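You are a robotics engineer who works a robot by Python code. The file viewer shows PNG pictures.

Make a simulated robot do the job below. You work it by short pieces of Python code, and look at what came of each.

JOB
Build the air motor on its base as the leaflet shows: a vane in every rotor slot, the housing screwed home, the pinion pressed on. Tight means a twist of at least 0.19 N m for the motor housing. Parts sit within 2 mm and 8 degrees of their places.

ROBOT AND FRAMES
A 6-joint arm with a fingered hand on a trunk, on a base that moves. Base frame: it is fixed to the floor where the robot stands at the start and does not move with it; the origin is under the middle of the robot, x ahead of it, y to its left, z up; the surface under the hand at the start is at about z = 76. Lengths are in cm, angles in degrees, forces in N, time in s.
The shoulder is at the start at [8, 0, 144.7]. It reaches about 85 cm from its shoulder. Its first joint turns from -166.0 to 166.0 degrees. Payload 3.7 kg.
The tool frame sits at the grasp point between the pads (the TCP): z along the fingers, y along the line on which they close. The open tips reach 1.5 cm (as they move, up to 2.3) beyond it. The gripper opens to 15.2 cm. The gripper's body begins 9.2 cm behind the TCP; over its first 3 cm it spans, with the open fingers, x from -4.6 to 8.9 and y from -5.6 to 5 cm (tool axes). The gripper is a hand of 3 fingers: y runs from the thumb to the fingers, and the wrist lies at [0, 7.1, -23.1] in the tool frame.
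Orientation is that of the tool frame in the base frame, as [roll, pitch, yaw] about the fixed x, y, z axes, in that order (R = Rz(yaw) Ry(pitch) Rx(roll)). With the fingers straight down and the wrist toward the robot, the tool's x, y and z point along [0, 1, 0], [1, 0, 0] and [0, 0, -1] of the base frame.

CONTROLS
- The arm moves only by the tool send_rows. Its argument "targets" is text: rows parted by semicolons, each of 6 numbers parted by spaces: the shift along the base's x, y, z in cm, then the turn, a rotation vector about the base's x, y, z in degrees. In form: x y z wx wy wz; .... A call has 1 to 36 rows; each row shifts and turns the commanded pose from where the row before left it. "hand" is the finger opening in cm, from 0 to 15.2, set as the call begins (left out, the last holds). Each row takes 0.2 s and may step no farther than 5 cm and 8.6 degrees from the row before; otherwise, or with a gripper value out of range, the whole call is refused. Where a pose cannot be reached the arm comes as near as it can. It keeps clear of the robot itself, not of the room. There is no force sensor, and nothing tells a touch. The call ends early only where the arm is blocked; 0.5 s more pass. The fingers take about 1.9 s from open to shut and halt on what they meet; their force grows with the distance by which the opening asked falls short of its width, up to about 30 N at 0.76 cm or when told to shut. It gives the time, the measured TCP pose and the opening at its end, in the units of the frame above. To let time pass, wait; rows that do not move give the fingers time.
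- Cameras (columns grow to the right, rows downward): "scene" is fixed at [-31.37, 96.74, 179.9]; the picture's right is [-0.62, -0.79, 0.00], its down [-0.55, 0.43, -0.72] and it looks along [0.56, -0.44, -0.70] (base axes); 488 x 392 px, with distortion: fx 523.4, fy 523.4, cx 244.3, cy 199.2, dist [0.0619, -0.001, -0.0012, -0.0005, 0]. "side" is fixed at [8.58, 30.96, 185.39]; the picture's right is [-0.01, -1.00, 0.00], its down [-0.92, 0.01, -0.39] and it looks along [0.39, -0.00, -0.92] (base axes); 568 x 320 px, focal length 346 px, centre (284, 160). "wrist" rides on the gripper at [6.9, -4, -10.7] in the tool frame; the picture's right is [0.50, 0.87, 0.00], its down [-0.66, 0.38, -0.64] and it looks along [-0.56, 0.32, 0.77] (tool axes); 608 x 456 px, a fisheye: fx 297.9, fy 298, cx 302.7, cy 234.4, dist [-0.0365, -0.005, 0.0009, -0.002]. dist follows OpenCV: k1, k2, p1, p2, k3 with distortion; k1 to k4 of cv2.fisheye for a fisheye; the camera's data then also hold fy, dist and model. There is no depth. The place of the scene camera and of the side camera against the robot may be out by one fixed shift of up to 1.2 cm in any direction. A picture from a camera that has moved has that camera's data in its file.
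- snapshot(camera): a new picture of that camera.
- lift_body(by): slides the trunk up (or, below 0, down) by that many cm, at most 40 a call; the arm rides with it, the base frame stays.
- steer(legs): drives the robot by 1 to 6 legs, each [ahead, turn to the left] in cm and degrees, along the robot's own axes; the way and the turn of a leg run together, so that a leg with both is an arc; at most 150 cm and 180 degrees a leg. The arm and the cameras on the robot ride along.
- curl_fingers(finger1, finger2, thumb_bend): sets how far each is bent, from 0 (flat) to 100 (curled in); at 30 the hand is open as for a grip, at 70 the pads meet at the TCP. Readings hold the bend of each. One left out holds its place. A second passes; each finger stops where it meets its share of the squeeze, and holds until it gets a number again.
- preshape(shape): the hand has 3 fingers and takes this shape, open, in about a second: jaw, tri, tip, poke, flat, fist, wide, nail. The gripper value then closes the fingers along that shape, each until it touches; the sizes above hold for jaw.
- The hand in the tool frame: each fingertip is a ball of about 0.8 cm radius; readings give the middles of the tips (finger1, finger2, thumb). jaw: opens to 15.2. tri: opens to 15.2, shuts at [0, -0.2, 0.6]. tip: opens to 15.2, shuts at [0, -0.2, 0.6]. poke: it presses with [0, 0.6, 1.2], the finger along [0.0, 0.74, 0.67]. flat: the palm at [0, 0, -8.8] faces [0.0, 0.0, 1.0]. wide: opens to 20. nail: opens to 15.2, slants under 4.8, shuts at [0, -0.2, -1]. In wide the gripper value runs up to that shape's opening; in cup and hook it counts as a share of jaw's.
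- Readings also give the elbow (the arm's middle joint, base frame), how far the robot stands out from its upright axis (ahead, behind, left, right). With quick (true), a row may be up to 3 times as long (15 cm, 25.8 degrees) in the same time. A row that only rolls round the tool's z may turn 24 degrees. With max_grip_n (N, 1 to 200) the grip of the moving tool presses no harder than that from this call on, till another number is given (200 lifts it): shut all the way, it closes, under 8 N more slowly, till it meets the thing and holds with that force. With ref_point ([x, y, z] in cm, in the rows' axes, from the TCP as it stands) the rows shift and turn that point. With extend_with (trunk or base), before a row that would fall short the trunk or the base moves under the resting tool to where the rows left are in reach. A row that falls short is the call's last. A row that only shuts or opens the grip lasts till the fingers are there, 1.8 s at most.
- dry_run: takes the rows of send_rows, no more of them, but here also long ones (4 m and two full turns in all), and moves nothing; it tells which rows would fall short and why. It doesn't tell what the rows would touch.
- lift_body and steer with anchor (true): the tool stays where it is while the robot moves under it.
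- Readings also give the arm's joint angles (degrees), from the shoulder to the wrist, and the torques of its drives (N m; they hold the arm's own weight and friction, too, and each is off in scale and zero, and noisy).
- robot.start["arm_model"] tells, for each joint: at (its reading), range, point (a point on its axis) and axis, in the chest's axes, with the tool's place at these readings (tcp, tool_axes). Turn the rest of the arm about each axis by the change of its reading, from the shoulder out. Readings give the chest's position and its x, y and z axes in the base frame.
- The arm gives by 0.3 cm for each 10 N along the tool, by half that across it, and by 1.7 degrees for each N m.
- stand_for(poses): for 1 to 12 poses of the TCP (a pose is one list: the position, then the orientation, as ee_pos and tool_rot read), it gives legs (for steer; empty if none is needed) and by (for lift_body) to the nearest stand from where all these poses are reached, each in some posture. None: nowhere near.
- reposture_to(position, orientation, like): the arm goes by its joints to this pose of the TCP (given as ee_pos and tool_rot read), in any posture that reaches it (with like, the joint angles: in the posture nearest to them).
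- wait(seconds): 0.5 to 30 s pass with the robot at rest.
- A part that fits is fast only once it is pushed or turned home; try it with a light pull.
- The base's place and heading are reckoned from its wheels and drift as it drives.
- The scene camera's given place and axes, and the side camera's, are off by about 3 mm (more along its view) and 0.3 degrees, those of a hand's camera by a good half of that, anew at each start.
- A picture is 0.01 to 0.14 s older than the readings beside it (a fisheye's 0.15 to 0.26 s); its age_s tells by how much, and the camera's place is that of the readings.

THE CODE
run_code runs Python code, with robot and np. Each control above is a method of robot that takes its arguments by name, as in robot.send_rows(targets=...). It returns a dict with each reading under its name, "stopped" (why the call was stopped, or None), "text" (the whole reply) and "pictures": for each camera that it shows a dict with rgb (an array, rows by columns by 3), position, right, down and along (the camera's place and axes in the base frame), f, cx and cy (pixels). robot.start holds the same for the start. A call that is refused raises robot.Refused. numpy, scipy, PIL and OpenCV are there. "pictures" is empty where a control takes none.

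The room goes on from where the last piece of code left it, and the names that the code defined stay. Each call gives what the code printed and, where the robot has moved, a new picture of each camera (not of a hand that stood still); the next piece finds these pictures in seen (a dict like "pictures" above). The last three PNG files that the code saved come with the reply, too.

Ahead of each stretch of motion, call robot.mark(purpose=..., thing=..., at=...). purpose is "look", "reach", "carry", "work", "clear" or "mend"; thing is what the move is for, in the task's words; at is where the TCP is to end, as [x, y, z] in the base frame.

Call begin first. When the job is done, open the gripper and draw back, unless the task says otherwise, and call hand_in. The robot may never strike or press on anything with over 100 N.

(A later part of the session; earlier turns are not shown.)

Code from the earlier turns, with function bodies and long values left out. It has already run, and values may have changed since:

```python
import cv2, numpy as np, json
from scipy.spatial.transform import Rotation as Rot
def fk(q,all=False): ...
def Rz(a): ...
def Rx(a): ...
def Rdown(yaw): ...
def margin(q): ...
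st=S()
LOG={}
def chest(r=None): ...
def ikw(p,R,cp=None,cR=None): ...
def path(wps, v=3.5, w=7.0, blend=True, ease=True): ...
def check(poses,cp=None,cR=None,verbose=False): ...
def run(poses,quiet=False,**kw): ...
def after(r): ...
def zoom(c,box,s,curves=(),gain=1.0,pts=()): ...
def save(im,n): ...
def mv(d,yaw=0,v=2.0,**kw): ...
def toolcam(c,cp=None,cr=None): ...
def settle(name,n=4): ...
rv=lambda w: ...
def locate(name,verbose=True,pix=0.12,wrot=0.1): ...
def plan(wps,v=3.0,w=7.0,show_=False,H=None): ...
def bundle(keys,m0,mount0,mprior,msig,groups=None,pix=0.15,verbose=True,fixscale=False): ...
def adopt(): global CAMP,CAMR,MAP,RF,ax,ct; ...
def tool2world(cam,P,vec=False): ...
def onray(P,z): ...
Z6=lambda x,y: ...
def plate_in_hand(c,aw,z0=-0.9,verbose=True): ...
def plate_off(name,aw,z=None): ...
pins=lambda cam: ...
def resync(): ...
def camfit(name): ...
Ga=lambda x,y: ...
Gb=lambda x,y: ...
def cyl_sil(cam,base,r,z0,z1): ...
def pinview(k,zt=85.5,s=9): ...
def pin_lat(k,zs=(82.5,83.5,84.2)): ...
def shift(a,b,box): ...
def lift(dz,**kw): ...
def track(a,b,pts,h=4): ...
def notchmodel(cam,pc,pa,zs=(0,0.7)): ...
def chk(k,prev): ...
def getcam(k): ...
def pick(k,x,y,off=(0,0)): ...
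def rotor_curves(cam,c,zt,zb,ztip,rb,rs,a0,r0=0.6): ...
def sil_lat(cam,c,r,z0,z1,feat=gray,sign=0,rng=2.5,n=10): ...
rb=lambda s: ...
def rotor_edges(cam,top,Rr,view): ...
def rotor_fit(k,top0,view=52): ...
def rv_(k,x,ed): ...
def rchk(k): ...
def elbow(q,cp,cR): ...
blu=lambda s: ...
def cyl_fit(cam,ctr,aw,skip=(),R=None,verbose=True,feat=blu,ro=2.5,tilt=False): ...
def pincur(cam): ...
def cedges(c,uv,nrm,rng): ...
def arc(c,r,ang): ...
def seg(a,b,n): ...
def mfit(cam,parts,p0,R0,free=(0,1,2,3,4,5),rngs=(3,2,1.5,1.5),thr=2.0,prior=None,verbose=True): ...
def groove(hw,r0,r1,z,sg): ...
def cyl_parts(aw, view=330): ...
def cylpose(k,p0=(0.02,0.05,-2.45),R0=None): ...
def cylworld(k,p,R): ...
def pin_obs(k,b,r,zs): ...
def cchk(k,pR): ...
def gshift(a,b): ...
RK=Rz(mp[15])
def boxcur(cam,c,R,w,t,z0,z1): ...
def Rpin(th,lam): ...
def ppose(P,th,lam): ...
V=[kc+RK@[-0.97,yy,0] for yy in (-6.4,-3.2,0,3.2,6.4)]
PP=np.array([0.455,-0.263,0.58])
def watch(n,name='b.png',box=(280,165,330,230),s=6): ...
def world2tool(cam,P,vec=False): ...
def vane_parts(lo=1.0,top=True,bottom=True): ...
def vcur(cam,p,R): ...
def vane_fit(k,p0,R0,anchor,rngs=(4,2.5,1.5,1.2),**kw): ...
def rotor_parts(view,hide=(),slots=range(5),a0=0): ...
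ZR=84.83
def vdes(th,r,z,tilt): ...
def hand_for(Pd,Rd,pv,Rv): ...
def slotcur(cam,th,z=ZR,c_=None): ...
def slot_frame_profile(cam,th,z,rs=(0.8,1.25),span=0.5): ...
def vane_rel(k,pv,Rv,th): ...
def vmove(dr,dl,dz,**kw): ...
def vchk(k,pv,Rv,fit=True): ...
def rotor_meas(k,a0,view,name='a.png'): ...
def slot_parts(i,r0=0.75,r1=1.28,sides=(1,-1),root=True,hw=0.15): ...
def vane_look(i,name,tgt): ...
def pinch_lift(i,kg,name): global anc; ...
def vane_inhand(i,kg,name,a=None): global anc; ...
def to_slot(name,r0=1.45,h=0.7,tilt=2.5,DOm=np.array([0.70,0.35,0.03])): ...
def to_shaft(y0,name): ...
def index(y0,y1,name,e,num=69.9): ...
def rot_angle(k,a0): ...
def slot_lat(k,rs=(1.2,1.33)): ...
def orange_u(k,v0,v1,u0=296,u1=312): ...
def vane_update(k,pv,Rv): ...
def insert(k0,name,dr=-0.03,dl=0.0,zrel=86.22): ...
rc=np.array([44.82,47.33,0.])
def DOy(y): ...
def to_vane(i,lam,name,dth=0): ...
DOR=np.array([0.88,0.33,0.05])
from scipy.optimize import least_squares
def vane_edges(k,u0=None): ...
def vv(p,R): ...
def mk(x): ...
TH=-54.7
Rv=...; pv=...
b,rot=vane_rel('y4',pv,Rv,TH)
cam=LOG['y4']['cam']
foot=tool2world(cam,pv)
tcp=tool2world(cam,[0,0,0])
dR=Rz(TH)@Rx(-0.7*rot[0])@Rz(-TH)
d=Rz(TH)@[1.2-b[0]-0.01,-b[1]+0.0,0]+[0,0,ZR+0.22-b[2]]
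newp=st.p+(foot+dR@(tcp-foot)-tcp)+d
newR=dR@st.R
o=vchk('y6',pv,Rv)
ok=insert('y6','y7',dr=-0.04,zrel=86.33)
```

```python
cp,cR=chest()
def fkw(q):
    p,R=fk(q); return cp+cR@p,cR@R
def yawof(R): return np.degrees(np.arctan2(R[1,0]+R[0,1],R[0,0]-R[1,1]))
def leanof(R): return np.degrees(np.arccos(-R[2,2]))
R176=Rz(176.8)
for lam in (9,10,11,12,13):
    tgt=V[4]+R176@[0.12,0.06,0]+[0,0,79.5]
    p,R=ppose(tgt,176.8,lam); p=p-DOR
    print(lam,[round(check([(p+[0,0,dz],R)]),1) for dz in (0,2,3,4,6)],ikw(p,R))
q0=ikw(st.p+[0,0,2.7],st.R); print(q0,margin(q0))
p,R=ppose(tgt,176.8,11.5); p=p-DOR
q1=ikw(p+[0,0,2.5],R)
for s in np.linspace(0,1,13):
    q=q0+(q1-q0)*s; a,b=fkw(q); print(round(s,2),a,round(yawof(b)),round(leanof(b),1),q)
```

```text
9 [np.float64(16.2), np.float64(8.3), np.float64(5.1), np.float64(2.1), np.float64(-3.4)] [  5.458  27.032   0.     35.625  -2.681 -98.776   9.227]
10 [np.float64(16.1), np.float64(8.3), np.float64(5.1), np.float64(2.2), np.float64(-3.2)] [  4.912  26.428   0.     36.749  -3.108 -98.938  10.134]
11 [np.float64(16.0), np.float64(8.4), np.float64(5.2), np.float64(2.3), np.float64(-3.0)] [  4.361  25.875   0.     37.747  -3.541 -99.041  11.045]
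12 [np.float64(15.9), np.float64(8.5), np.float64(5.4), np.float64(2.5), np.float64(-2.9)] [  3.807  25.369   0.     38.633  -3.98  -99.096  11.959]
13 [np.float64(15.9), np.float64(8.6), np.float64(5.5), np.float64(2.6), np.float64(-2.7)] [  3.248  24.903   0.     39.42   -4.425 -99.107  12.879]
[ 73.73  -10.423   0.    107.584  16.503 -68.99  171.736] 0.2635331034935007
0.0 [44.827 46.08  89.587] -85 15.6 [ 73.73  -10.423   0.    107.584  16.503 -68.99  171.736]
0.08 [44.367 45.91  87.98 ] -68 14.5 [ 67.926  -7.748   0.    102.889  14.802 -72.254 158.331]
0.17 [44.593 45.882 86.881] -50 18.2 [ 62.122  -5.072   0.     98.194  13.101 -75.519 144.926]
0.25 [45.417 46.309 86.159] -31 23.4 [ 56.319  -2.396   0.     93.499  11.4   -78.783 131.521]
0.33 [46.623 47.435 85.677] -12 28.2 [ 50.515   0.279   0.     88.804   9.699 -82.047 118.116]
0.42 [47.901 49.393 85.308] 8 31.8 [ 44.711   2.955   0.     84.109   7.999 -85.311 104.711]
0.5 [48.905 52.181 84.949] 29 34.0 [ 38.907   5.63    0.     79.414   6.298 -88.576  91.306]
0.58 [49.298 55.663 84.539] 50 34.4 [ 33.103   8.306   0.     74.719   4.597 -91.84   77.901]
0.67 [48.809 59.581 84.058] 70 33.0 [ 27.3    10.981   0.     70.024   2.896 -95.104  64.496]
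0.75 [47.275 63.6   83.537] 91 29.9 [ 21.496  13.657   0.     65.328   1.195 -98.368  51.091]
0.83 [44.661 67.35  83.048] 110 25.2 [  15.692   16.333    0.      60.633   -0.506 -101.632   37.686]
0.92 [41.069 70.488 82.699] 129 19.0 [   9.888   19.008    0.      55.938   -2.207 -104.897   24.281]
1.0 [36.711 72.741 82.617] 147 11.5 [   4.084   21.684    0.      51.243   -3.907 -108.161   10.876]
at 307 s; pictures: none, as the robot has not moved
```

```python
def Rlean(yaw,lv):
    # lv: horizontal direction the fingers lean to, length in degrees
    return rv([lv[1],-lv[0],0])@Rdown(yaw)
def lv_of(R):
    z=R[:,2]; h=np.hypot(z[0],z[1]); return z[:2]/max(h,1e-9)*np.degrees(np.arctan2(h,-z[2]))
print(np.abs(Rlean(yawof(st.R),lv_of(st.R))-st.R).max(), yawof(st.R), lv_of(st.R))
def bez(C,s):
    C=np.array(C,float)
    while len(C)>1: C=C[:-1]*(1-s)+C[1:]*s
    return C[0]
def sweep(C,R0,R1,y0,y1,bump,n=16,yp=1.0):
    l0,l1=lv_of(R0),lv_of(R1); out=[]
    for s in np.linspace(0,1,n+1)[1:]:
        out.append((bez(C,s),Rlean(y0+(y1-y0)*s**yp,l0+(l1-l0)*s+np.array(bump)*np.sin(np.pi*s))))
    return out
tgt5=V[4]+R176@[0.12,0.06,0]+[0,0,79.5]
p5,R5=ppose(tgt5,176.8,11.5); p5=p5-DOR
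Pa=np.array([st.p[0],st.p[1],89.7])
for bump in ([0,0],[6,2],[10,3]):
    wps=[(Pa,st.R)]+sweep([Pa,Pa+[0,6,0.3],[39.5,66,84.5],p5+[0,0,2.6]],st.R,R5,yawof(st.R),yawof(R5),bump)
    ps=plan(wps,v=3.0,w=8.4,show_=bump==[6,2])
```

```text
2.220446049250313e-16 -84.91085331335431 [-10.595  11.47 ]
rows 31 min margin 1.2 at 0 max joint step 8.8 last q [   4.084   21.571    0.      51.669   -3.914 -108.473   10.853]
rows 31 min margin 1.2 at 0 max joint step 9.3 last q [   4.084   21.571    0.      51.669   -3.914 -108.473   10.853]
[44.842 46.076 88.213] -86 [ 73.73  -10.344   0.    104.505  16.859 -66.116 170.805] 1.2
[44.826 46.403 89.697] -82 [ 73.96  -10.819   0.    107.888  19.232 -68.764 167.347] 4.7
[44.792 47.068 89.692] -74 [ 74.512 -11.459   0.    107.842  24.93  -68.502 158.085] 13.9
[44.718 47.793 89.643] -65 [ 74.762 -11.93    0.    107.547  30.203 -68.933 149.012] 23.0
[44.622 48.549 89.571] -57 [ 74.84  -12.226   0.    107.043  35.058 -70.026 140.149] 31.9
[44.479 49.371 89.448] -49 [ 74.439 -12.379   0.    106.389  39.096 -71.565 131.821] 40.2
[44.326 50.207 89.316] -41 [ 73.875 -12.375   0.    105.603  42.594 -73.551 123.823] 41.4
[44.124 51.109 89.132] -33 [ 72.723 -12.251   0.    104.756  45.125 -75.687 116.505] 39.3
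[43.913 52.022 88.94 ] -25 [ 71.363 -12.001   0.    103.842  47.084 -78.021 109.546] 37.0
[43.667 52.979 88.711] -17 [ 69.51  -11.64    0.    102.911  48.23  -80.338 103.166] 34.7
[43.407 53.954 88.469] -9 [ 67.369 -11.172   0.    101.954  48.796 -82.654  97.168] 32.3
[43.123 54.956 88.203] -2 [ 64.854 -10.601   0.    100.986  48.741 -84.872  91.612] 30.1
[42.821 55.976 87.92 ] 6 [ 62.025  -9.915   0.     99.988  48.148 -87.004  86.454] 28.0
[42.505 57.01  87.625] 14 [ 58.949  -9.135   0.     98.959  47.111 -89.023  81.593] 26.0
[42.17  58.059 87.313] 22 [ 55.583  -8.203   0.     97.845  45.61  -90.97   77.134] 24.0
[41.829 59.112 86.996] 31 [ 52.093  -7.192   0.     96.665  43.805 -92.812  72.823] 22.2
[41.47  60.171 86.665] 39 [ 48.389  -5.975   0.     95.302  41.63  -94.667  68.878] 20.3
[41.108 61.23  86.333] 47 [ 44.643  -4.674   0.     93.81   39.233 -96.441  64.981] 18.6
[40.737 62.284 85.995] 55 [ 40.828  -3.18    0.     92.07   36.592 -98.252  61.252] 16.7
[40.363 63.331 85.659] 64 [  37.031   -1.57     0.      90.111   33.77  -100.017   57.507] 15.0
[39.985 64.366 85.323] 72 [  33.268    0.192    0.      87.868   30.772 -101.762   53.744] 13.2
[39.608 65.382 84.993] 80 [  29.596    2.094    0.      85.323   27.626 -103.466   49.876] 11.5
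[39.232 66.385 84.667] 88 [  26.005    4.098    0.      82.485   24.318 -105.026   45.864] 10.0
[38.862 67.353 84.355] 96 [  22.576    6.245    0.      79.289   20.883 -106.507   41.656] 8.5
[38.493 68.311 84.047] 104 [  19.233    8.453    0.      75.804   17.279 -107.691   37.266] 7.3
[38.138 69.213 83.763] 111 [  16.107   10.783    0.      71.957   13.563 -108.716   32.622] 6.3
[37.788 70.099 83.488] 119 [  13.079   13.161    0.      67.814    9.695 -109.337   27.822] 5.7
[37.454 70.931 83.238] 127 [  10.239   15.609    0.      63.358    5.724 -109.63    22.828] 5.4
[37.132 71.728 83.005] 135 [   7.532   18.103    0.      58.608    1.658 -109.471   17.742] 5.5
[36.825 72.479 82.796] 143 [   4.97    20.653    0.      53.547   -2.463 -108.844   12.614] 6.2
[36.717 72.742 82.723] 146 [   4.084   21.571    0.      51.669   -3.914 -108.473   10.853] 6.5
rows 31 min margin 1.2 at 0 max joint step 9.5 last q [   4.084   21.571    0.      51.669   -3.914 -108.473   10.853]
at 307 s; pictures: none, as the robot has not moved
```

```python
robot.mark(purpose='reach',thing='vane 5',at=list(np.round(p5+DOR,1)))
ps=path([(Pa,st.R)],v=1.2,ease=False)
sp,sR=st.p.copy(),st.R; st.p,st.R=ps[-1]
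ps+=plan(sweep([Pa,Pa+[0,6,0.3],[39.0,67,85.0],p5+[0,0,1.9]],st.R,R5,yawof(st.R),yawof(R5),[3,1]),v=3.0,w=8.4)
st.p,st.R=sp,sR
print(len(ps),check(ps))
r=run(ps)
r=robot.curl_fingers(finger1=66); after(r)
c=settle('z1'); cam=locate('z1'); e=R176.T@(tool2world(cam,PP)-tgt5); print('pinch-target',e)
save(zoom(cam,(262,130,345,235),9,boxcur(cam,V[4],RK,0.72,0.24,77.8,80.0),1.8),'b.png')
```

```text
rows 30 min margin 4.2 at 0 max joint step 9.0 last q [   4.084   22.414    0.      48.576   -3.867 -106.229   11.013]
33 0.19688274769220016
t 313.8 stopped None pos [37.32, 73.14, 82.1] rot [174.4, 10.0, 146.3] w 0.95 bend [68.0, 59.0, 66.0]
  tips [[1.04, 0.55, 0.61], [-2.47, 1.52, 0.52], [0.04, -1.57, 0.63]] q [4.6, 24.1, 0.0, 45.8, -4.2, -105.2, 10.7] tq [-0.37, 14.17, -0.28, 4.18, -0.26, -0.51, -0.11] chest [15.56, 35.65, 147.36] [15.76, 35.79, 68.3]
  err [0.603 0.398 0.077] [-0.203  0.066 -0.03 ]
t 314.6 stopped None pos [37.34, 73.12, 82.11] rot [174.3, 10.1, 146.1] w 1.34 bend [66.0, 59.0, 66.0]
  tips [[1.39, 0.79, 0.59], [-2.47, 1.52, 0.52], [0.04, -1.57, 0.63]] q [4.6, 24.1, 0.0, 45.8, -4.2, -105.3, 10.8] tq [0.12, 14.73, -0.22, 4.12, -0.12, -0.57, -0.06] chest [15.59, 35.64, 147.36] [15.76, 35.79, 68.3]
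z1 n 3 rms 0.07 d [ 0.101 -0.148 -0.067  0.011  0.04   0.029] fit [37.603 73.043 82.118] fit-cmd [0.886 0.301 0.095] sd [0.018 0.012 0.022]
pinch-target [-0.008  0.029  1.944]
at 315 s; pictures: scene, wrist, side, b.png
```

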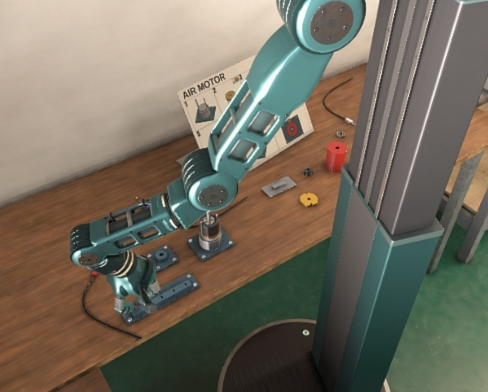

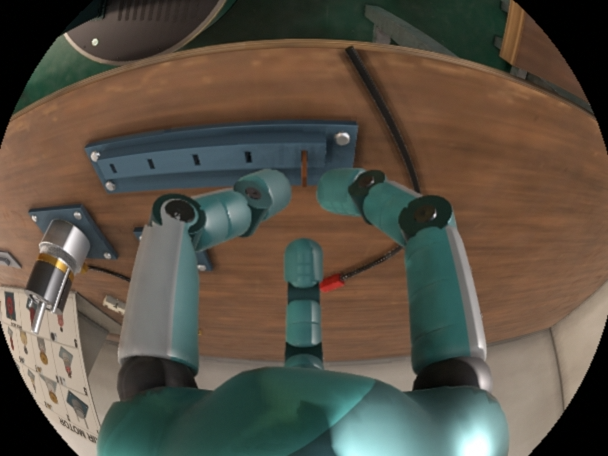

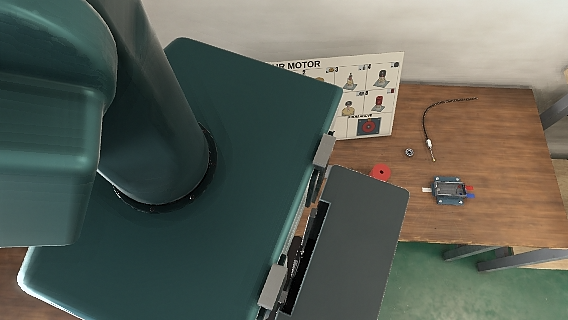

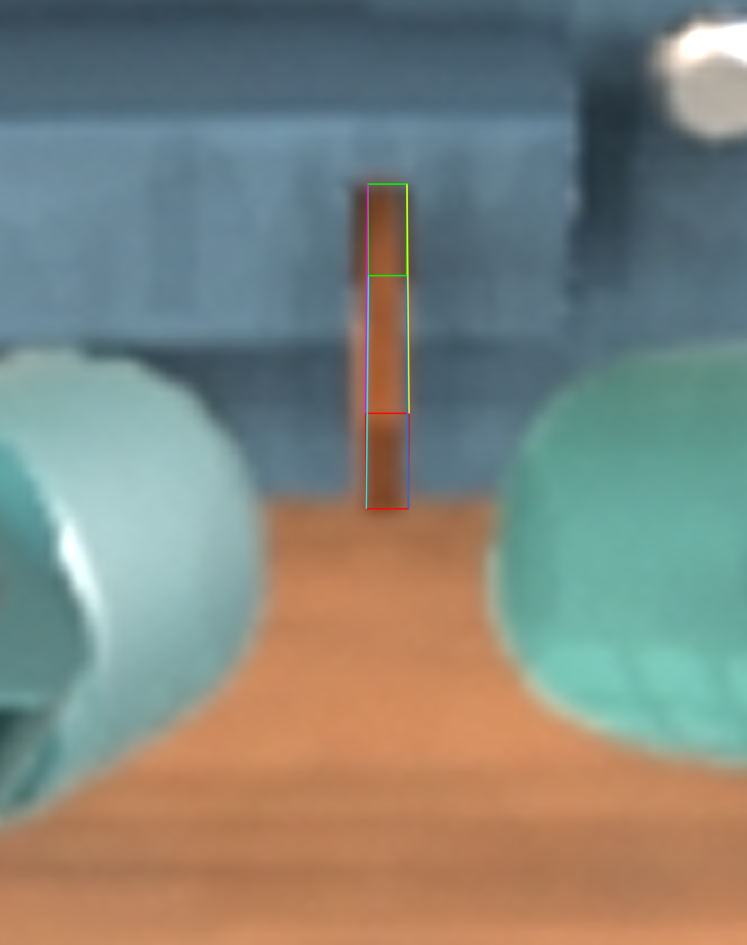

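```python
d=-R176@e; print(d)
r=run(path([(st.p+d,st.R)],v=0.8,ease=False))
c=settle('z2'); cam=locate('z2'); e=R176.T@(tool2world(cam,PP)-tgt5); print('pinch-target',e)
save(np.hstack([zoom(toolcam(LOG[k]),(280,150,330,235),9,(),1.8) for k in ('x2','y2','z2')]),'b.png')
```

```text
[-0.007  0.03  -1.944]
t 316.1 stopped None pos [37.48, 73.23, 80.53] rot [174.2, 10.1, 146.1] w 1.34 bend [66.0, 59.0, 66.0]
  tips [[1.39, 0.79, 0.59], [-2.47, 1.52, 0.52], [0.04, -1.57, 0.63]] q [4.6, 27.2, 0.0, 36.0, -4.1, -98.5, 11.3] tq [0.29, 14.7, -0.34, 3.96, -0.07, -0.57, -0.07] chest [15.59, 35.66, 147.36] [15.76, 35.79, 68.3]
  err [0.769 0.459 0.451] [-0.095 -0.126 -0.196]
z2 n 2 rms 0.07 d [-0.007 -0.187 -0.043  0.003  0.039  0.016] fit [37.537 73.086 80.489] fit-cmd [0.827 0.315 0.41 ] sd [0.048 0.07  0.062]
pinch-target [ 0.06  -0.01   0.315]
at 317 s; pictures: scene, wrist, side, b.png
```

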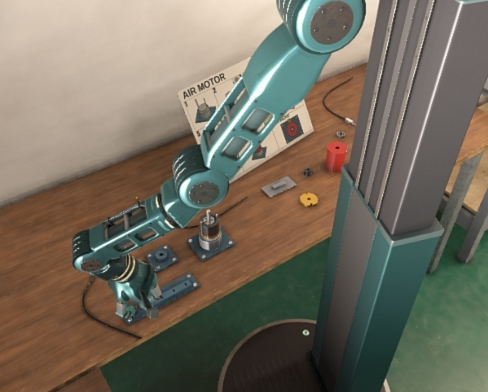

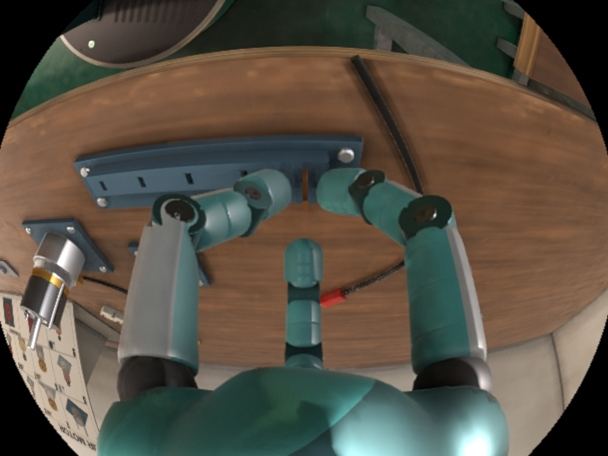

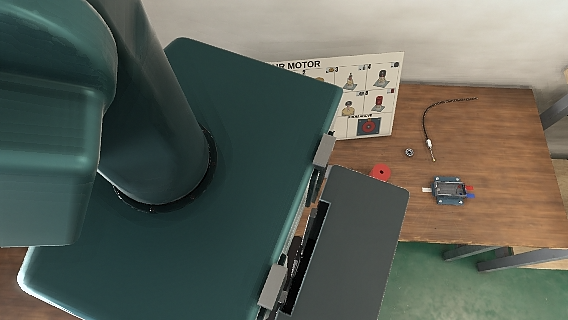

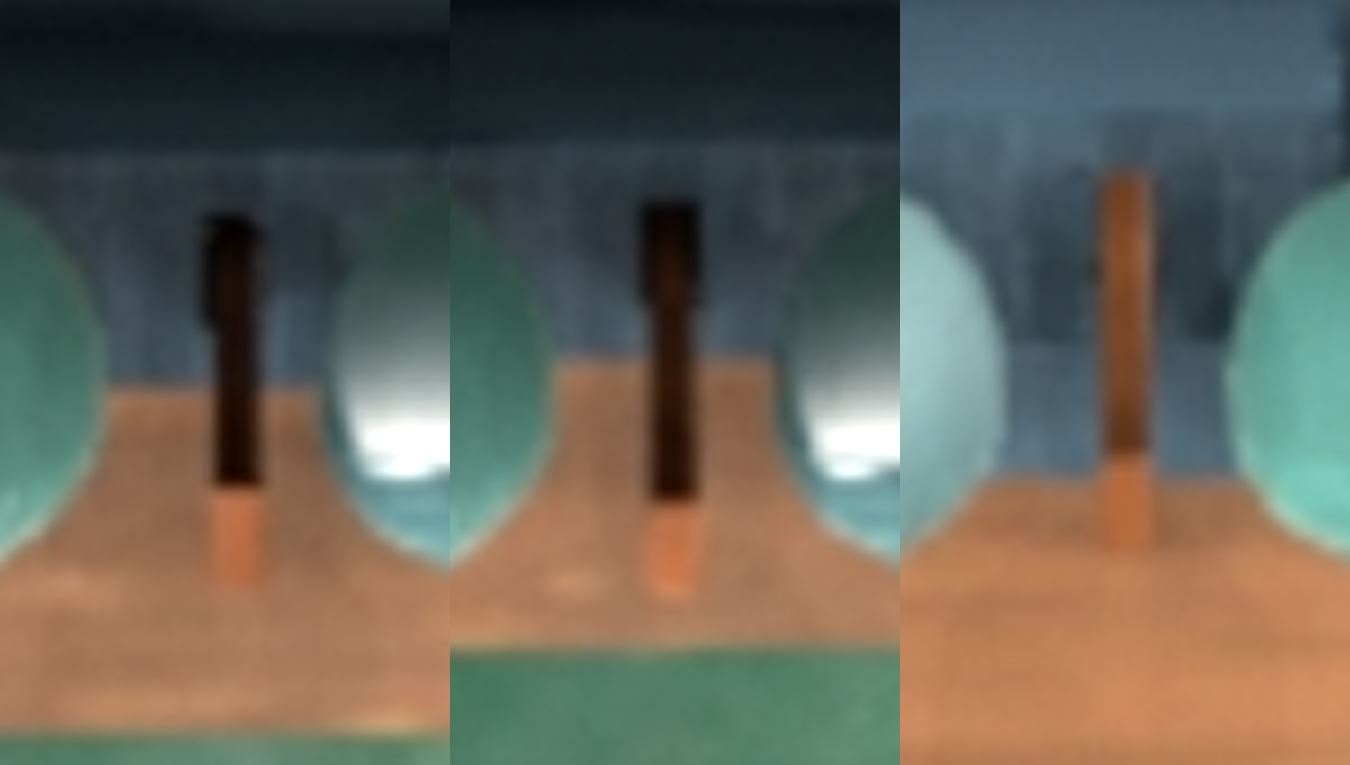

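```python
print(st.r['text'][:400])
r=run([(st.p+[0,0,-0.35],st.R)])
c=settle('z3'); cam=locate('z3'); e=R176.T@(tool2world(cam,PP)-tgt5); print('pinch-target',e)
save(np.hstack([zoom(toolcam(LOG[k]),(280,150,330,235),9,(),1.8) for k in ('x2','y2','z3')]),'b.png')
```

```text
clock: 316.6
ee_pos: [37.46, 73.19, 80.52]
tool_rot: [174.3, 10.1, 146.1]
gripper_width: 1.34
shape: fingers
bend: [66.0, 59.0, 66.0]
fingertips: [[1.39, 0.79, 0.59], [-2.47, 1.52, 0.52], [0.04, -1.57, 0.63]]
joint angles: [4.6, 27.1, 0.0, 36.1, -4.1, -98.6, 11.3]
joint torques: [0.06, 14.84, -0.36, 3.95, -0.13, -0.6, -0.06]
elbow: [26.96, 59.97, 118.85]
trunk travel left (down, up): [-83.7, 0.3]

t 317.2 stopped None pos [37.34, 73.28, 80.16] rot [174.3, 10.1, 146.1] w 1.34 bend [66.0, 59.0, 66.0]
  tips [[1.39, 0.79, 0.59], [-2.47, 1.52, 0.52], [0.04, -1.57, 0.63]] q [4.5, 28.7, 0.0, 31.8, -4.0, -95.8, 11.6] tq [0.03, 14.89, -0.32, 3.82, -0.08, -0.7, -0.06] chest [15.6, 35.82, 147.66] [15.76, 35.79, 68.3]
  err [0.629 0.509 0.431] [-0.176 -0.072 -0.213]
z3 n 3 rms 0.08 d [ 0.042 -0.226 -0.08  -0.043  0.032  0.064] fit [37.51  73.07  80.025] fit-cmd [0.799 0.299 0.296] sd [0.018 0.009 0.021]
pinch-target [ 0.087  0.008 -0.148]
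at 318 s; pictures: scene, wrist, side, b.png
```

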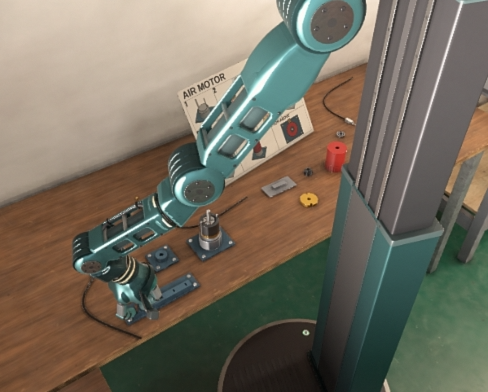

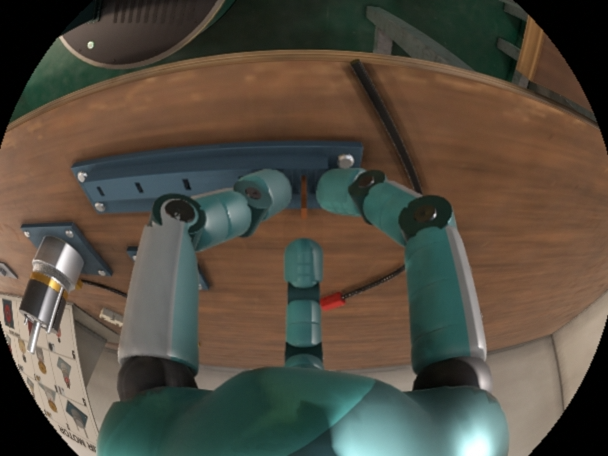

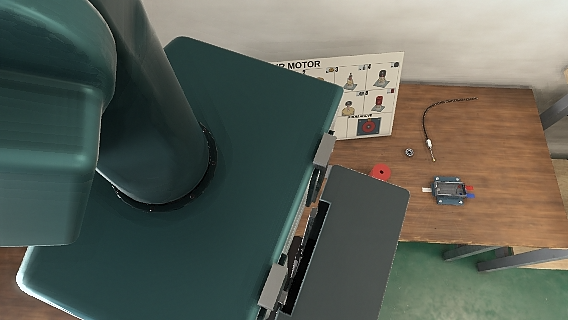

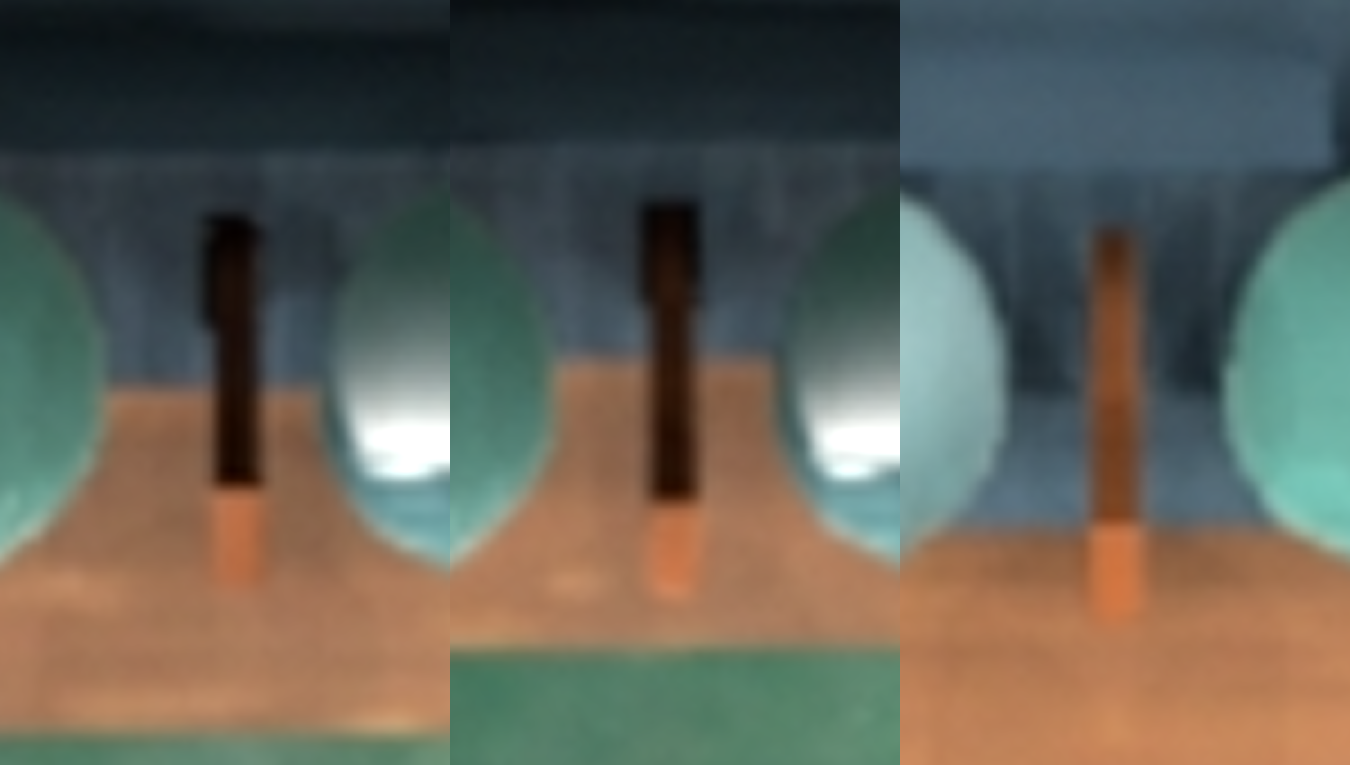

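```python
r=robot.curl_fingers(finger1=70.2,thumb_bend=70.2); after(r); T0=np.array(r['fingertips'])
c=settle('z4g'); T1=np.array(st.r['fingertips']); print('tips',T1.tolist())
a=zoom(toolcam(c),(285,150,325,230),10,(),2.2)
if np.abs(T1-T0).max()>0.2 or abs(T1[0,2]-T1[2,2])>0.2:
    print('UNSTEADY'); save(a,'a.png')
else:
    robot.mark(purpose='carry',thing='vane 5',at=[44.3,46.6,86.9])
    r=mv([0,0,2.3],v=0.6)
    c=settle('z4'); cam=locate('z4')
    save(np.hstack([a,zoom(toolcam(c),(285,150,325,230),10,(),2.2),zoom(toolcam(LOG['y3']),(285,150,325,230),10,(),2.2)]),'a.png')
```

```text
t 318.9 stopped None pos [37.32, 73.23, 80.16] rot [174.3, 10.1, 146.1] w 0.0 bend [70.0, 59.0, 70.0]
  tips [[0.85, 0.43, 0.55], [-2.47, 1.52, 0.52], [0.01, -0.75, 0.54]] q [4.5, 28.7, 0.0, 31.8, -3.9, -95.8, 11.6] tq [0.08, 16.06, -0.25, 3.8, -0.15, -0.58, -0.06] chest [15.58, 35.78, 147.66] [15.76, 35.79, 68.3]
tips [[0.85, 0.43, 0.55], [-2.47, 1.52, 0.52], [0.01, -0.75, 0.54]]
t 320.9 stopped None pos [37.3, 73.23, 82.19] rot [174.3, 10.1, 146.1] w 0.0 bend [70.0, 59.0, 70.0]
  tips [[0.85, 0.43, 0.55], [-2.47, 1.52, 0.52], [0.01, -0.75, 0.54]] q [4.6, 24.2, 0.0, 45.6, -4.1, -105.1, 10.8] tq [0.43, 15.01, -0.26, 4.0, -0.24, -0.56, -0.1] chest [15.57, 35.77, 147.66] [15.76, 35.79, 68.3]
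  err [0.589 0.459 0.161] [-0.176 -0.072 -0.213]
z4 n 3 rms 0.07 d [ 0.23  -0.227 -0.065 -0.006  0.023  0.034] fit [37.61  73.035 82.158] fit-cmd [0.899 0.263 0.129] sd [0.018 0.012 0.022]
at 321 s; pictures: scene, wrist, side, a.png
```

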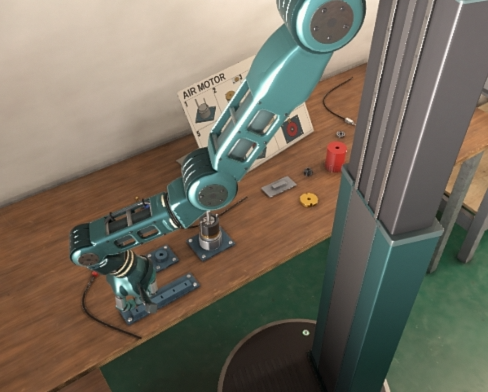

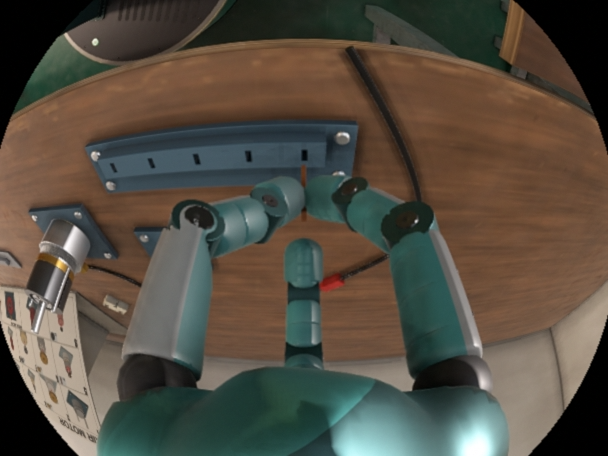

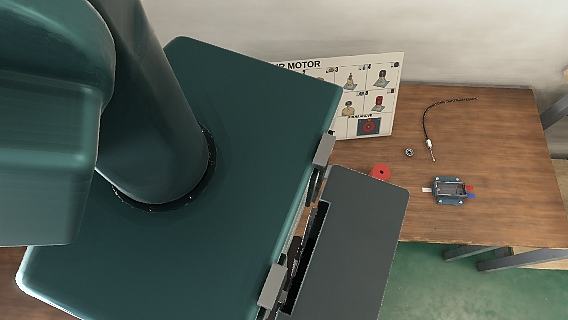

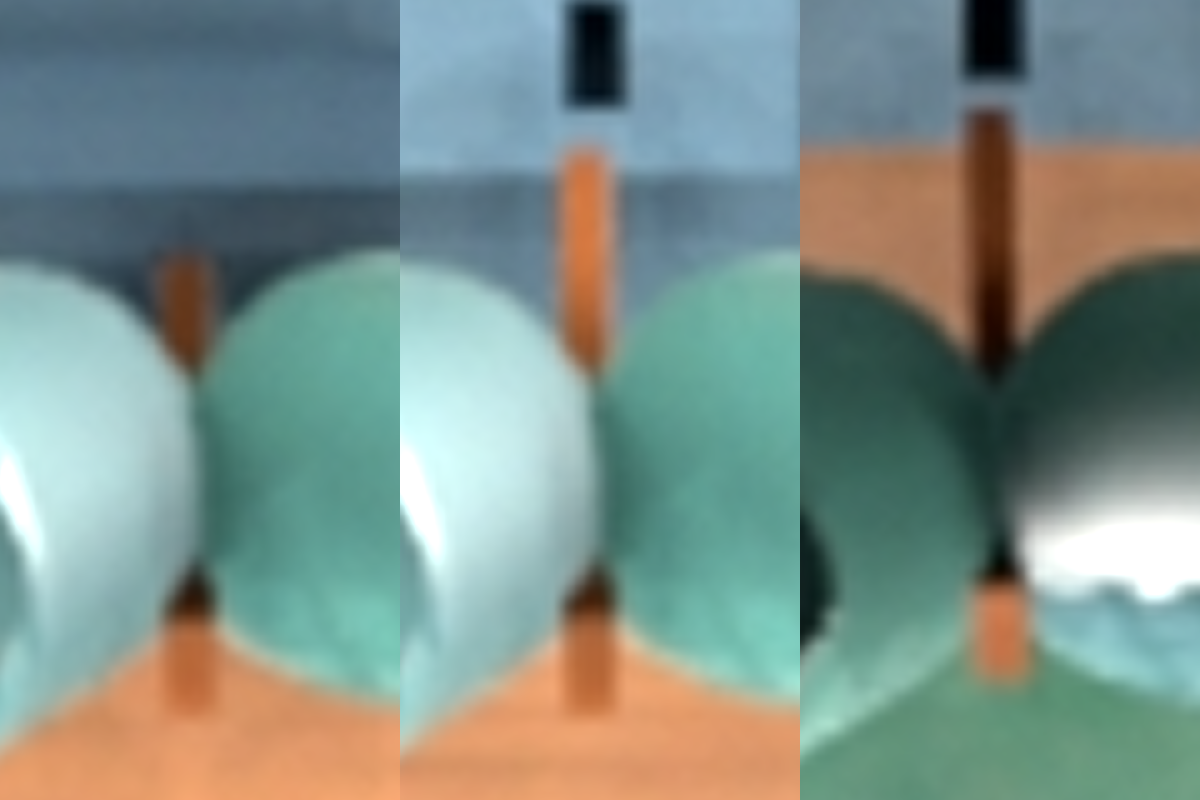

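```python
camg=LOG['z3']['cam']; t=toolcam(LOG['z4'])
pr_=world2tool(camg,V[4]+[0,0,76.66]); Rr_=np.array([world2tool(camg,R176[:,j],True) for j in range(3)]).T
print('rack pose pred',vv(pr_,Rr_), 'pinch',Rr_.T@(np.array([0.39,-0.22,0.62])-pr_))
obs=np.array([164.7,211.0,221.4])
s=least_squares(lambda x:np.r_[(vv(*mk(x))-obs)/0.3,x/[0.08,0.08,2.0]],[0,0,0.]); print(s.x,s.fun); pv,Rv=mk(s.x)
for _ in range(2): pv,Rv=vane_update('z4',pv,Rv)
print(vv(pv,Rv),'pinch',Rv.T@(np.array([0.39,-0.22,0.62])-pv))
cam=LOG['z4']['cam']; Rw=np.array([tool2world(cam,Rv[:,j],True) for j in range(3)]).T; print('world tilt',Rot.from_matrix(R176.T@Rw).as_rotvec(degrees=True))
anc=(pv+Rv@[0,0,0.9],0.9)
save(np.hstack([zoom(t,(285,150,325,230),10,(),2.2),zoom(t,(285,150,325,230),10,vcur(t,pv,Rv),2.2)]),'a.png')
TH=-126.7
Pd,Rd=vdes(TH,1.25,ZR+0.75,2.0); ph,Rh=hand_for(Pd,Rd,pv,Rv); pc=ph-np.array([0.75,0.35,0.1])
print(pc,yawof(Rh),lv_of(Rh),ikw(pc,Rh))
p0=st.p.copy()
wps=sweep([p0,p0+[0.5,-3,3.0],pc+[-1,8,3.0],pc+[0,0,2.0]],st.R,Rh,yawof(st.R),yawof(Rh)%360,[0,0],n=12)
ps=plan(wps,v=2.8,show_=True)
```

```text
rack pose pred [161.692 207.495 218.082] pinch [0.122 0.063 2.668]
[-0.112  0.109  0.119] [-0.132 -0.232  0.013 -1.401  1.362  0.059]
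vane update: foot 0.059 top 0.004
vane update: foot -0.0 top -0.0
[164.66  210.92  221.394] pinch [0.235 0.044 2.559]
world tilt [ 1.057  0.113 -0.021]
[43.352 45.915 88.736] -156.92182685758573 [ 7.369 11.303] [ 54.571 -17.199   0.    110.554 -30.979 -78.827 -93.237]
rows 12 min margin -2.2 at 3 max joint step 11.8 last q [ 54.571 -17.323   0.    114.989 -30.617 -82.53  -95.473]
[36.855 72.101 82.576] 149 [   4.5     20.077    0.      53.075   -5.858 -108.153    7.223] 6.8
[37.372 70.058 83.914] 156 [   5.996   14.502    0.      64.877  -10.858 -113.189   -2.455] 1.8
[38.037 67.657 85.168] 162 [   8.274    9.479    0.      74.857  -15.857 -116.118  -12.286] -1.1
[38.729 65.2   86.294] 167 [  11.045    5.091    0.      83.102  -20.543 -117.23   -21.927] -2.2
[39.431 62.7   87.315] 172 [  14.337    1.11     0.      90.169  -24.823 -116.842  -31.468] -1.8
[40.131 60.163 88.239] 176 [  18.223   -2.567    0.      96.316  -28.538 -115.083  -40.925] -0.1
[40.821 57.589 89.064] -179 [  22.809   -5.982    0.     101.664  -31.515 -112.003  -50.326] 3.0
[41.492 54.976 89.774] -175 [  28.227   -9.139    0.     106.248  -33.579 -107.601  -59.762] 7.4
[42.13  52.321 90.342] -170 [  34.636  -12.017    0.     110.038  -34.533 -101.838  -69.429] 13.2
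[42.715 49.621 90.713] -165 [ 42.21  -14.566   0.    112.925 -34.119 -94.631 -79.671] 20.4
[43.203 46.88  90.779] -160 [ 51.123 -16.721   0.    114.67  -31.915 -85.853 -91.065] 29.1
[43.352 45.915 90.736] -158 [ 54.571 -17.323   0.    114.989 -30.617 -82.53  -95.473] 32.0
at 321 s; pictures: a.png
```

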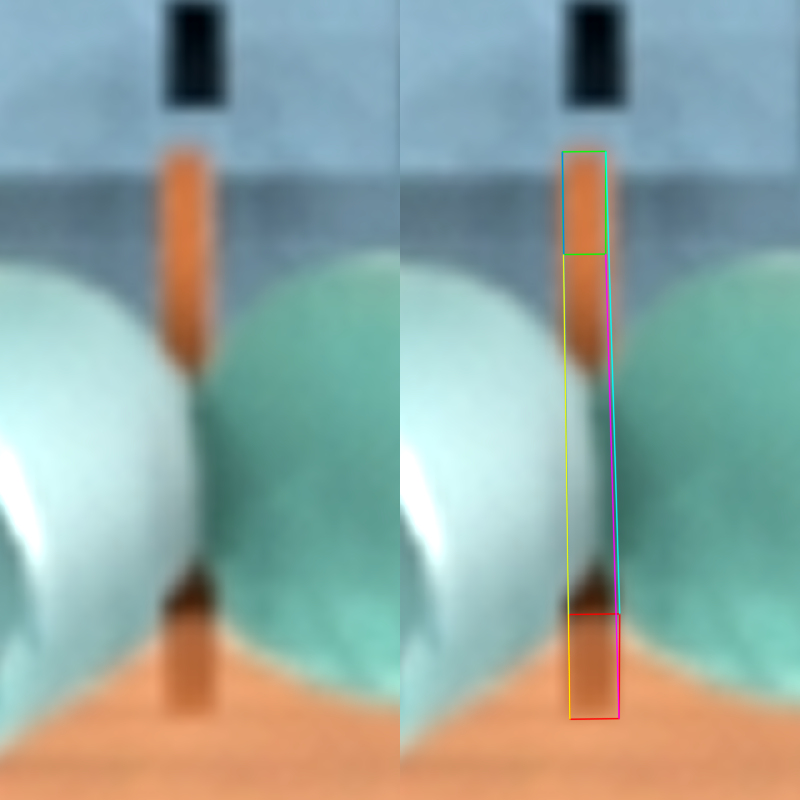

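```python
pe=pc+Rz(TH)@[0.3,0,0]+[0,0,1.9]
wps=sweep([p0,p0+[0.3,-6,1.5],pc+[-5,7,2.6],pe],st.R,Rh,yawof(st.R),yawof(Rh)%360,[3,5],n=12)
ps=plan(wps,v=2.8,show_=True)
sp,sR=st.p.copy(),st.R; st.p,st.R=ps[-1]; ps2=ps+path([(pc,Rh)],v=0.7); st.p,st.R=sp,sR
DOm=np.array([0.75,0.35,0.1])
for a_,b_ in ps2[7:]:
    ft=a_+DOm+b_@pv; f2=a_+DOm+b_@np.array([-2.47,1.52,0.52]); print('foot r,z',np.hypot(*(ft-rc)[:2]).round(2),ft[2].round(2),'f2',np.hypot(*(f2-rc)[:2]).round(2),f2[2].round(2))
```

```text
rows 12 min margin 2.7 at 3 max joint step 13.9 last q [ 55.138 -17.715   0.    115.061 -30.499 -81.969 -95.797]
[36.772 71.745 82.337] 149 [   4.575   18.553    0.      55.125   -5.898 -107.759    7.366] 7.2
[36.954 69.24  83.215] 155 [   5.947   10.784    0.      69.026  -10.522 -110.915   -1.335] 4.1
[37.21  66.685 84.247] 161 [   7.864    4.475    0.      79.77   -14.845 -112.25    -9.842] 2.7
[37.526 64.15  85.309] 166 [  10.356   -0.86     0.      88.423  -18.859 -112.27   -18.35 ] 2.7
[37.91  61.621 86.366] 170 [  13.54    -5.495    0.      95.619  -22.57  -111.213  -27.075] 3.8
[38.371 59.092 87.389] 175 [  17.558   -9.525    0.     101.653  -25.924 -109.143  -36.19 ] 5.9
[38.925 56.558 88.352] 179 [  22.561  -12.946    0.     106.659  -28.809 -106.048  -45.85 ] 9.0
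[39.594 54.018 89.221] -176 [  28.666  -15.677    0.     110.662  -31.045 -101.906  -56.193] 13.1
[40.41  51.477 89.948] -171 [ 35.872 -17.571   0.    113.589 -32.377 -96.751 -67.305] 18.2
[41.42  48.957 90.459] -165 [ 43.942 -18.437   0.    115.259 -32.519 -90.754 -79.154] 24.2
[42.684 46.511 90.639] -160 [ 52.29  -18.093   0.    115.354 -31.265 -84.238 -91.462] 30.8
[43.173 45.675 90.636] -158 [ 55.138 -17.715   0.    115.061 -30.499 -81.969 -95.797] 31.9
foot r,z 8.53 86.07 f2 9.06 89.62
foot r,z 5.95 86.8 f2 6.63 90.32
foot r,z 3.4 87.31 f2 4.18 90.8
foot r,z 1.46 87.48 f2 1.91 90.93
foot r,z 1.55 87.48 f2 1.36 90.91
foot r,z 1.5 87.17 f2 1.41 90.6
foot r,z 1.39 86.5 f2 1.51 89.92
foot r,z 1.29 85.82 f2 1.62 89.24
foot r,z 1.25 85.58 f2 1.66 89.01
at 321 s; pictures: none, as the robot has not moved
```

```python
r=run(ps2)
o=vchk('z5',pv,Rv); print(o); slot_lat('z5'); _=vane_update('z5',pv,Rv)
```

```text
t 324.9 stopped None pos [44.05, 46.49, 89.11] rot [172.4, 11.0, -157.7] w 0.0 bend [70.0, 59.0, 70.0]
  tips [[0.77, 0.37, 0.61], [-2.47, 1.52, 0.52], [0.01, -0.75, 0.54]] q [53.1, -15.9, 0.0, 110.6, -31.3, -81.0, -92.7] tq [0.38, 2.73, -0.37, 5.25, -0.62, 0.25, -0.02] chest [15.58, 35.78, 147.66] [15.76, 35.79, 68.3]
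  err [0.698 0.575 0.374] [-0.073  0.162 -0.034]
z5 n 5 rms 0.17 d [-0.066 -0.085 -0.087  0.132  0.051 -0.033] fit [44.097 46.442 89.023] fit-cmd [0.745 0.526 0.287] sd [0.024 0.021 0.028]
rotor centre [-0.01  -0.035]
vane bottom r,lat,z [ 1.118 -0.116  0.937] rot [-0.113  1.888 -0.062] pinch [ 1.428 -0.061 88.319]
mfit n 37 / 40 med 0.08 p [ 0.618 -0.38   3.181] rot [ 1.413 -0.854  3.399] sd [0.021 0.023 0.043 0.825 0.618 2.604]
vane bottom r,lat,z [ 1.115 -0.086  0.931] rot [ 0.769  1.857 -3.737] pinch [ 1.428 -0.061 88.319]
[ 1.128 -0.08   0.937]
slot edges [-0.141  0.092] mid -0.025
vane update: foot -0.019 top 0.001
at 325 s; pictures: scene, wrist, side, a.png
```

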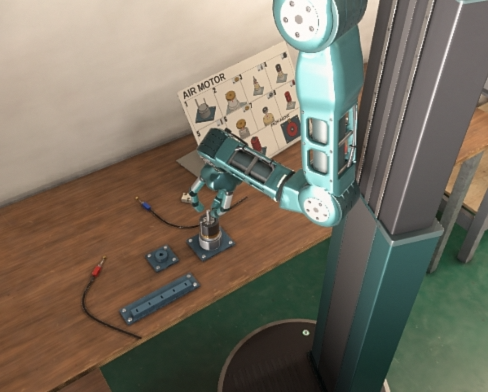

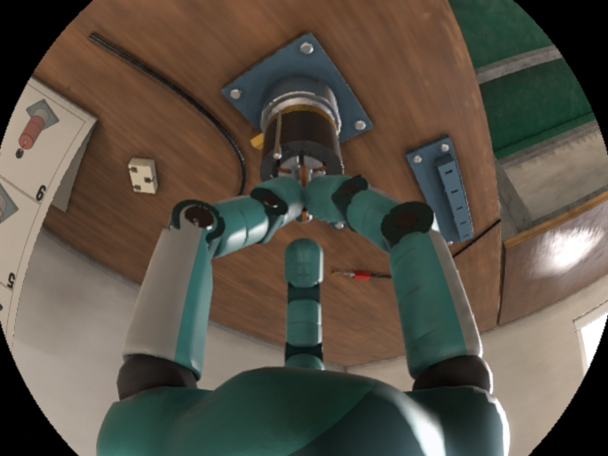

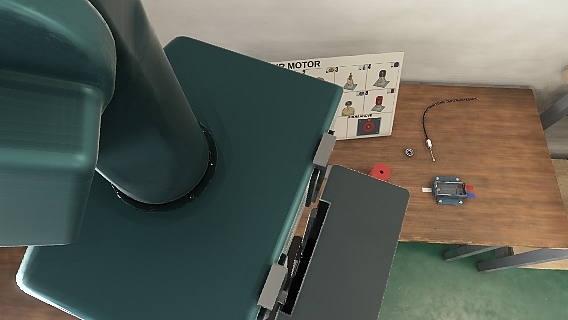

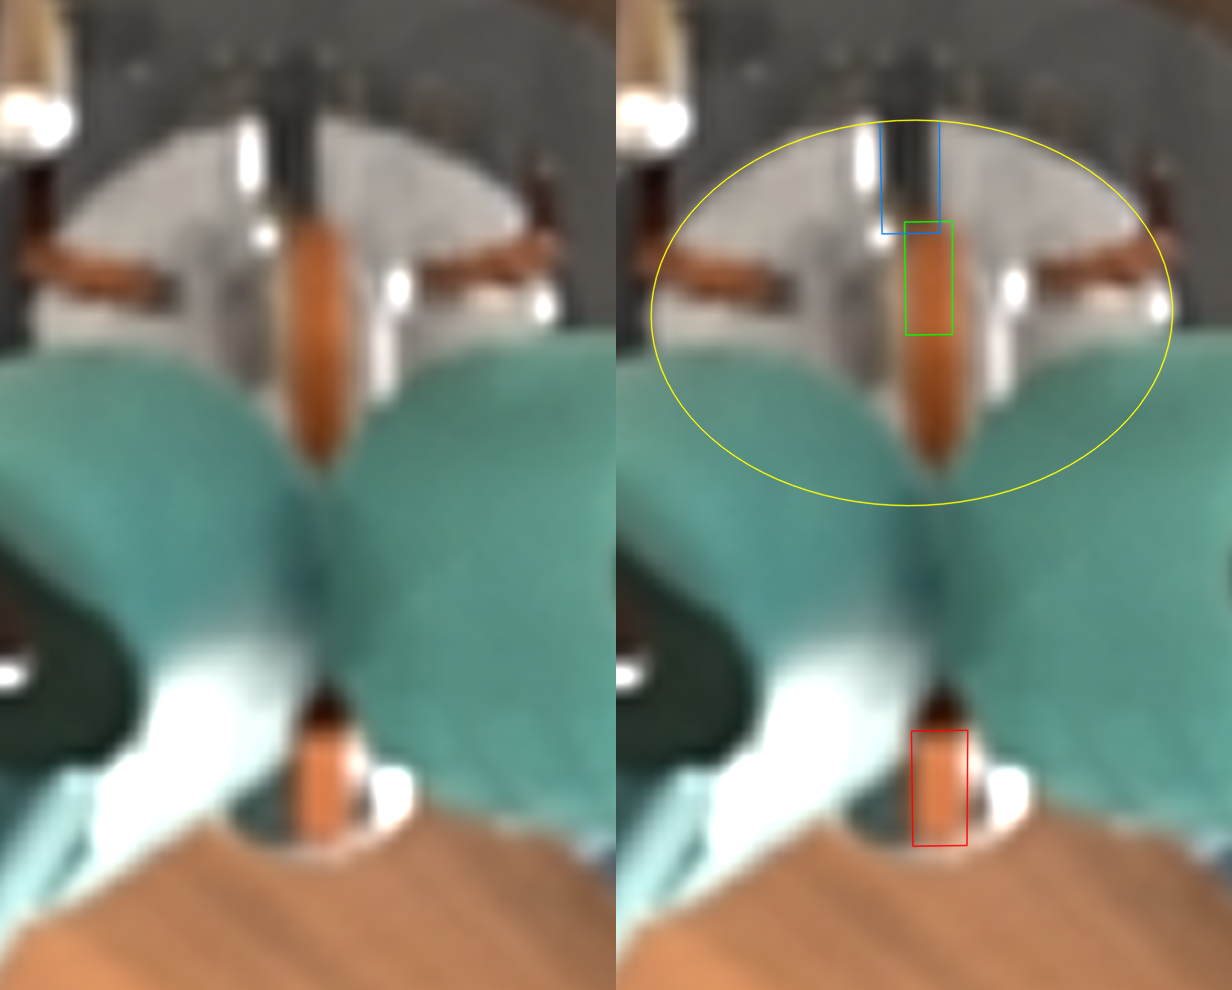

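```python
pv,Rv=_
r=vmove(0.05,0.09,-0.7)
o=vchk('z6',pv,Rv); print(o); slot_lat('z6'); _=vane_update('z6',pv,Rv)
```

```text
t 326.5 stopped None pos [44.22, 46.29, 88.4] rot [172.5, 10.9, -157.7] w 0.0 bend [70.0, 59.0, 70.0]
  tips [[0.77, 0.37, 0.61], [-2.47, 1.52, 0.52], [0.01, -0.75, 0.54]] q [53.7, -15.7, 0.0, 108.7, -31.4, -79.2, -92.3] tq [0.32, 1.85, -0.35, 5.52, -0.61, 0.13, -0.1] chest [15.58, 35.77, 147.66] [15.76, 35.79, 68.3]
  err [0.826 0.468 0.364] [-0.202  0.217 -0.053]
z6 n 6 rms 0.14 d [-0.008 -0.079 -0.083  0.09   0.17   0.029] fit [44.226 46.252 88.25 ] fit-cmd [0.832 0.43  0.214] sd [0.021 0.015 0.027]
rotor centre [ 0.01  -0.025]
vane bottom r,lat,z [1.197 0.077 0.164] rot [-0.537  1.826 -0.105] pinch [ 1.504  0.154 87.546]
mfit n 40 / 40 med 0.183 p [ 0.623 -0.347  3.116] rot [ 0.529 -1.504  0.623] sd [0.029 0.022 0.066 0.634 0.521 1.948]
vane bottom r,lat,z [1.197 0.098 0.224] rot [ 0.514  2.848 -0.987] pinch [ 1.504  0.154 87.546]
[1.187 0.102 0.164]
slot edges [-0.13   0.177] mid 0.023
vane update: foot -0.011 top -0.002
at 327 s; pictures: scene, wrist, side, a.png
```

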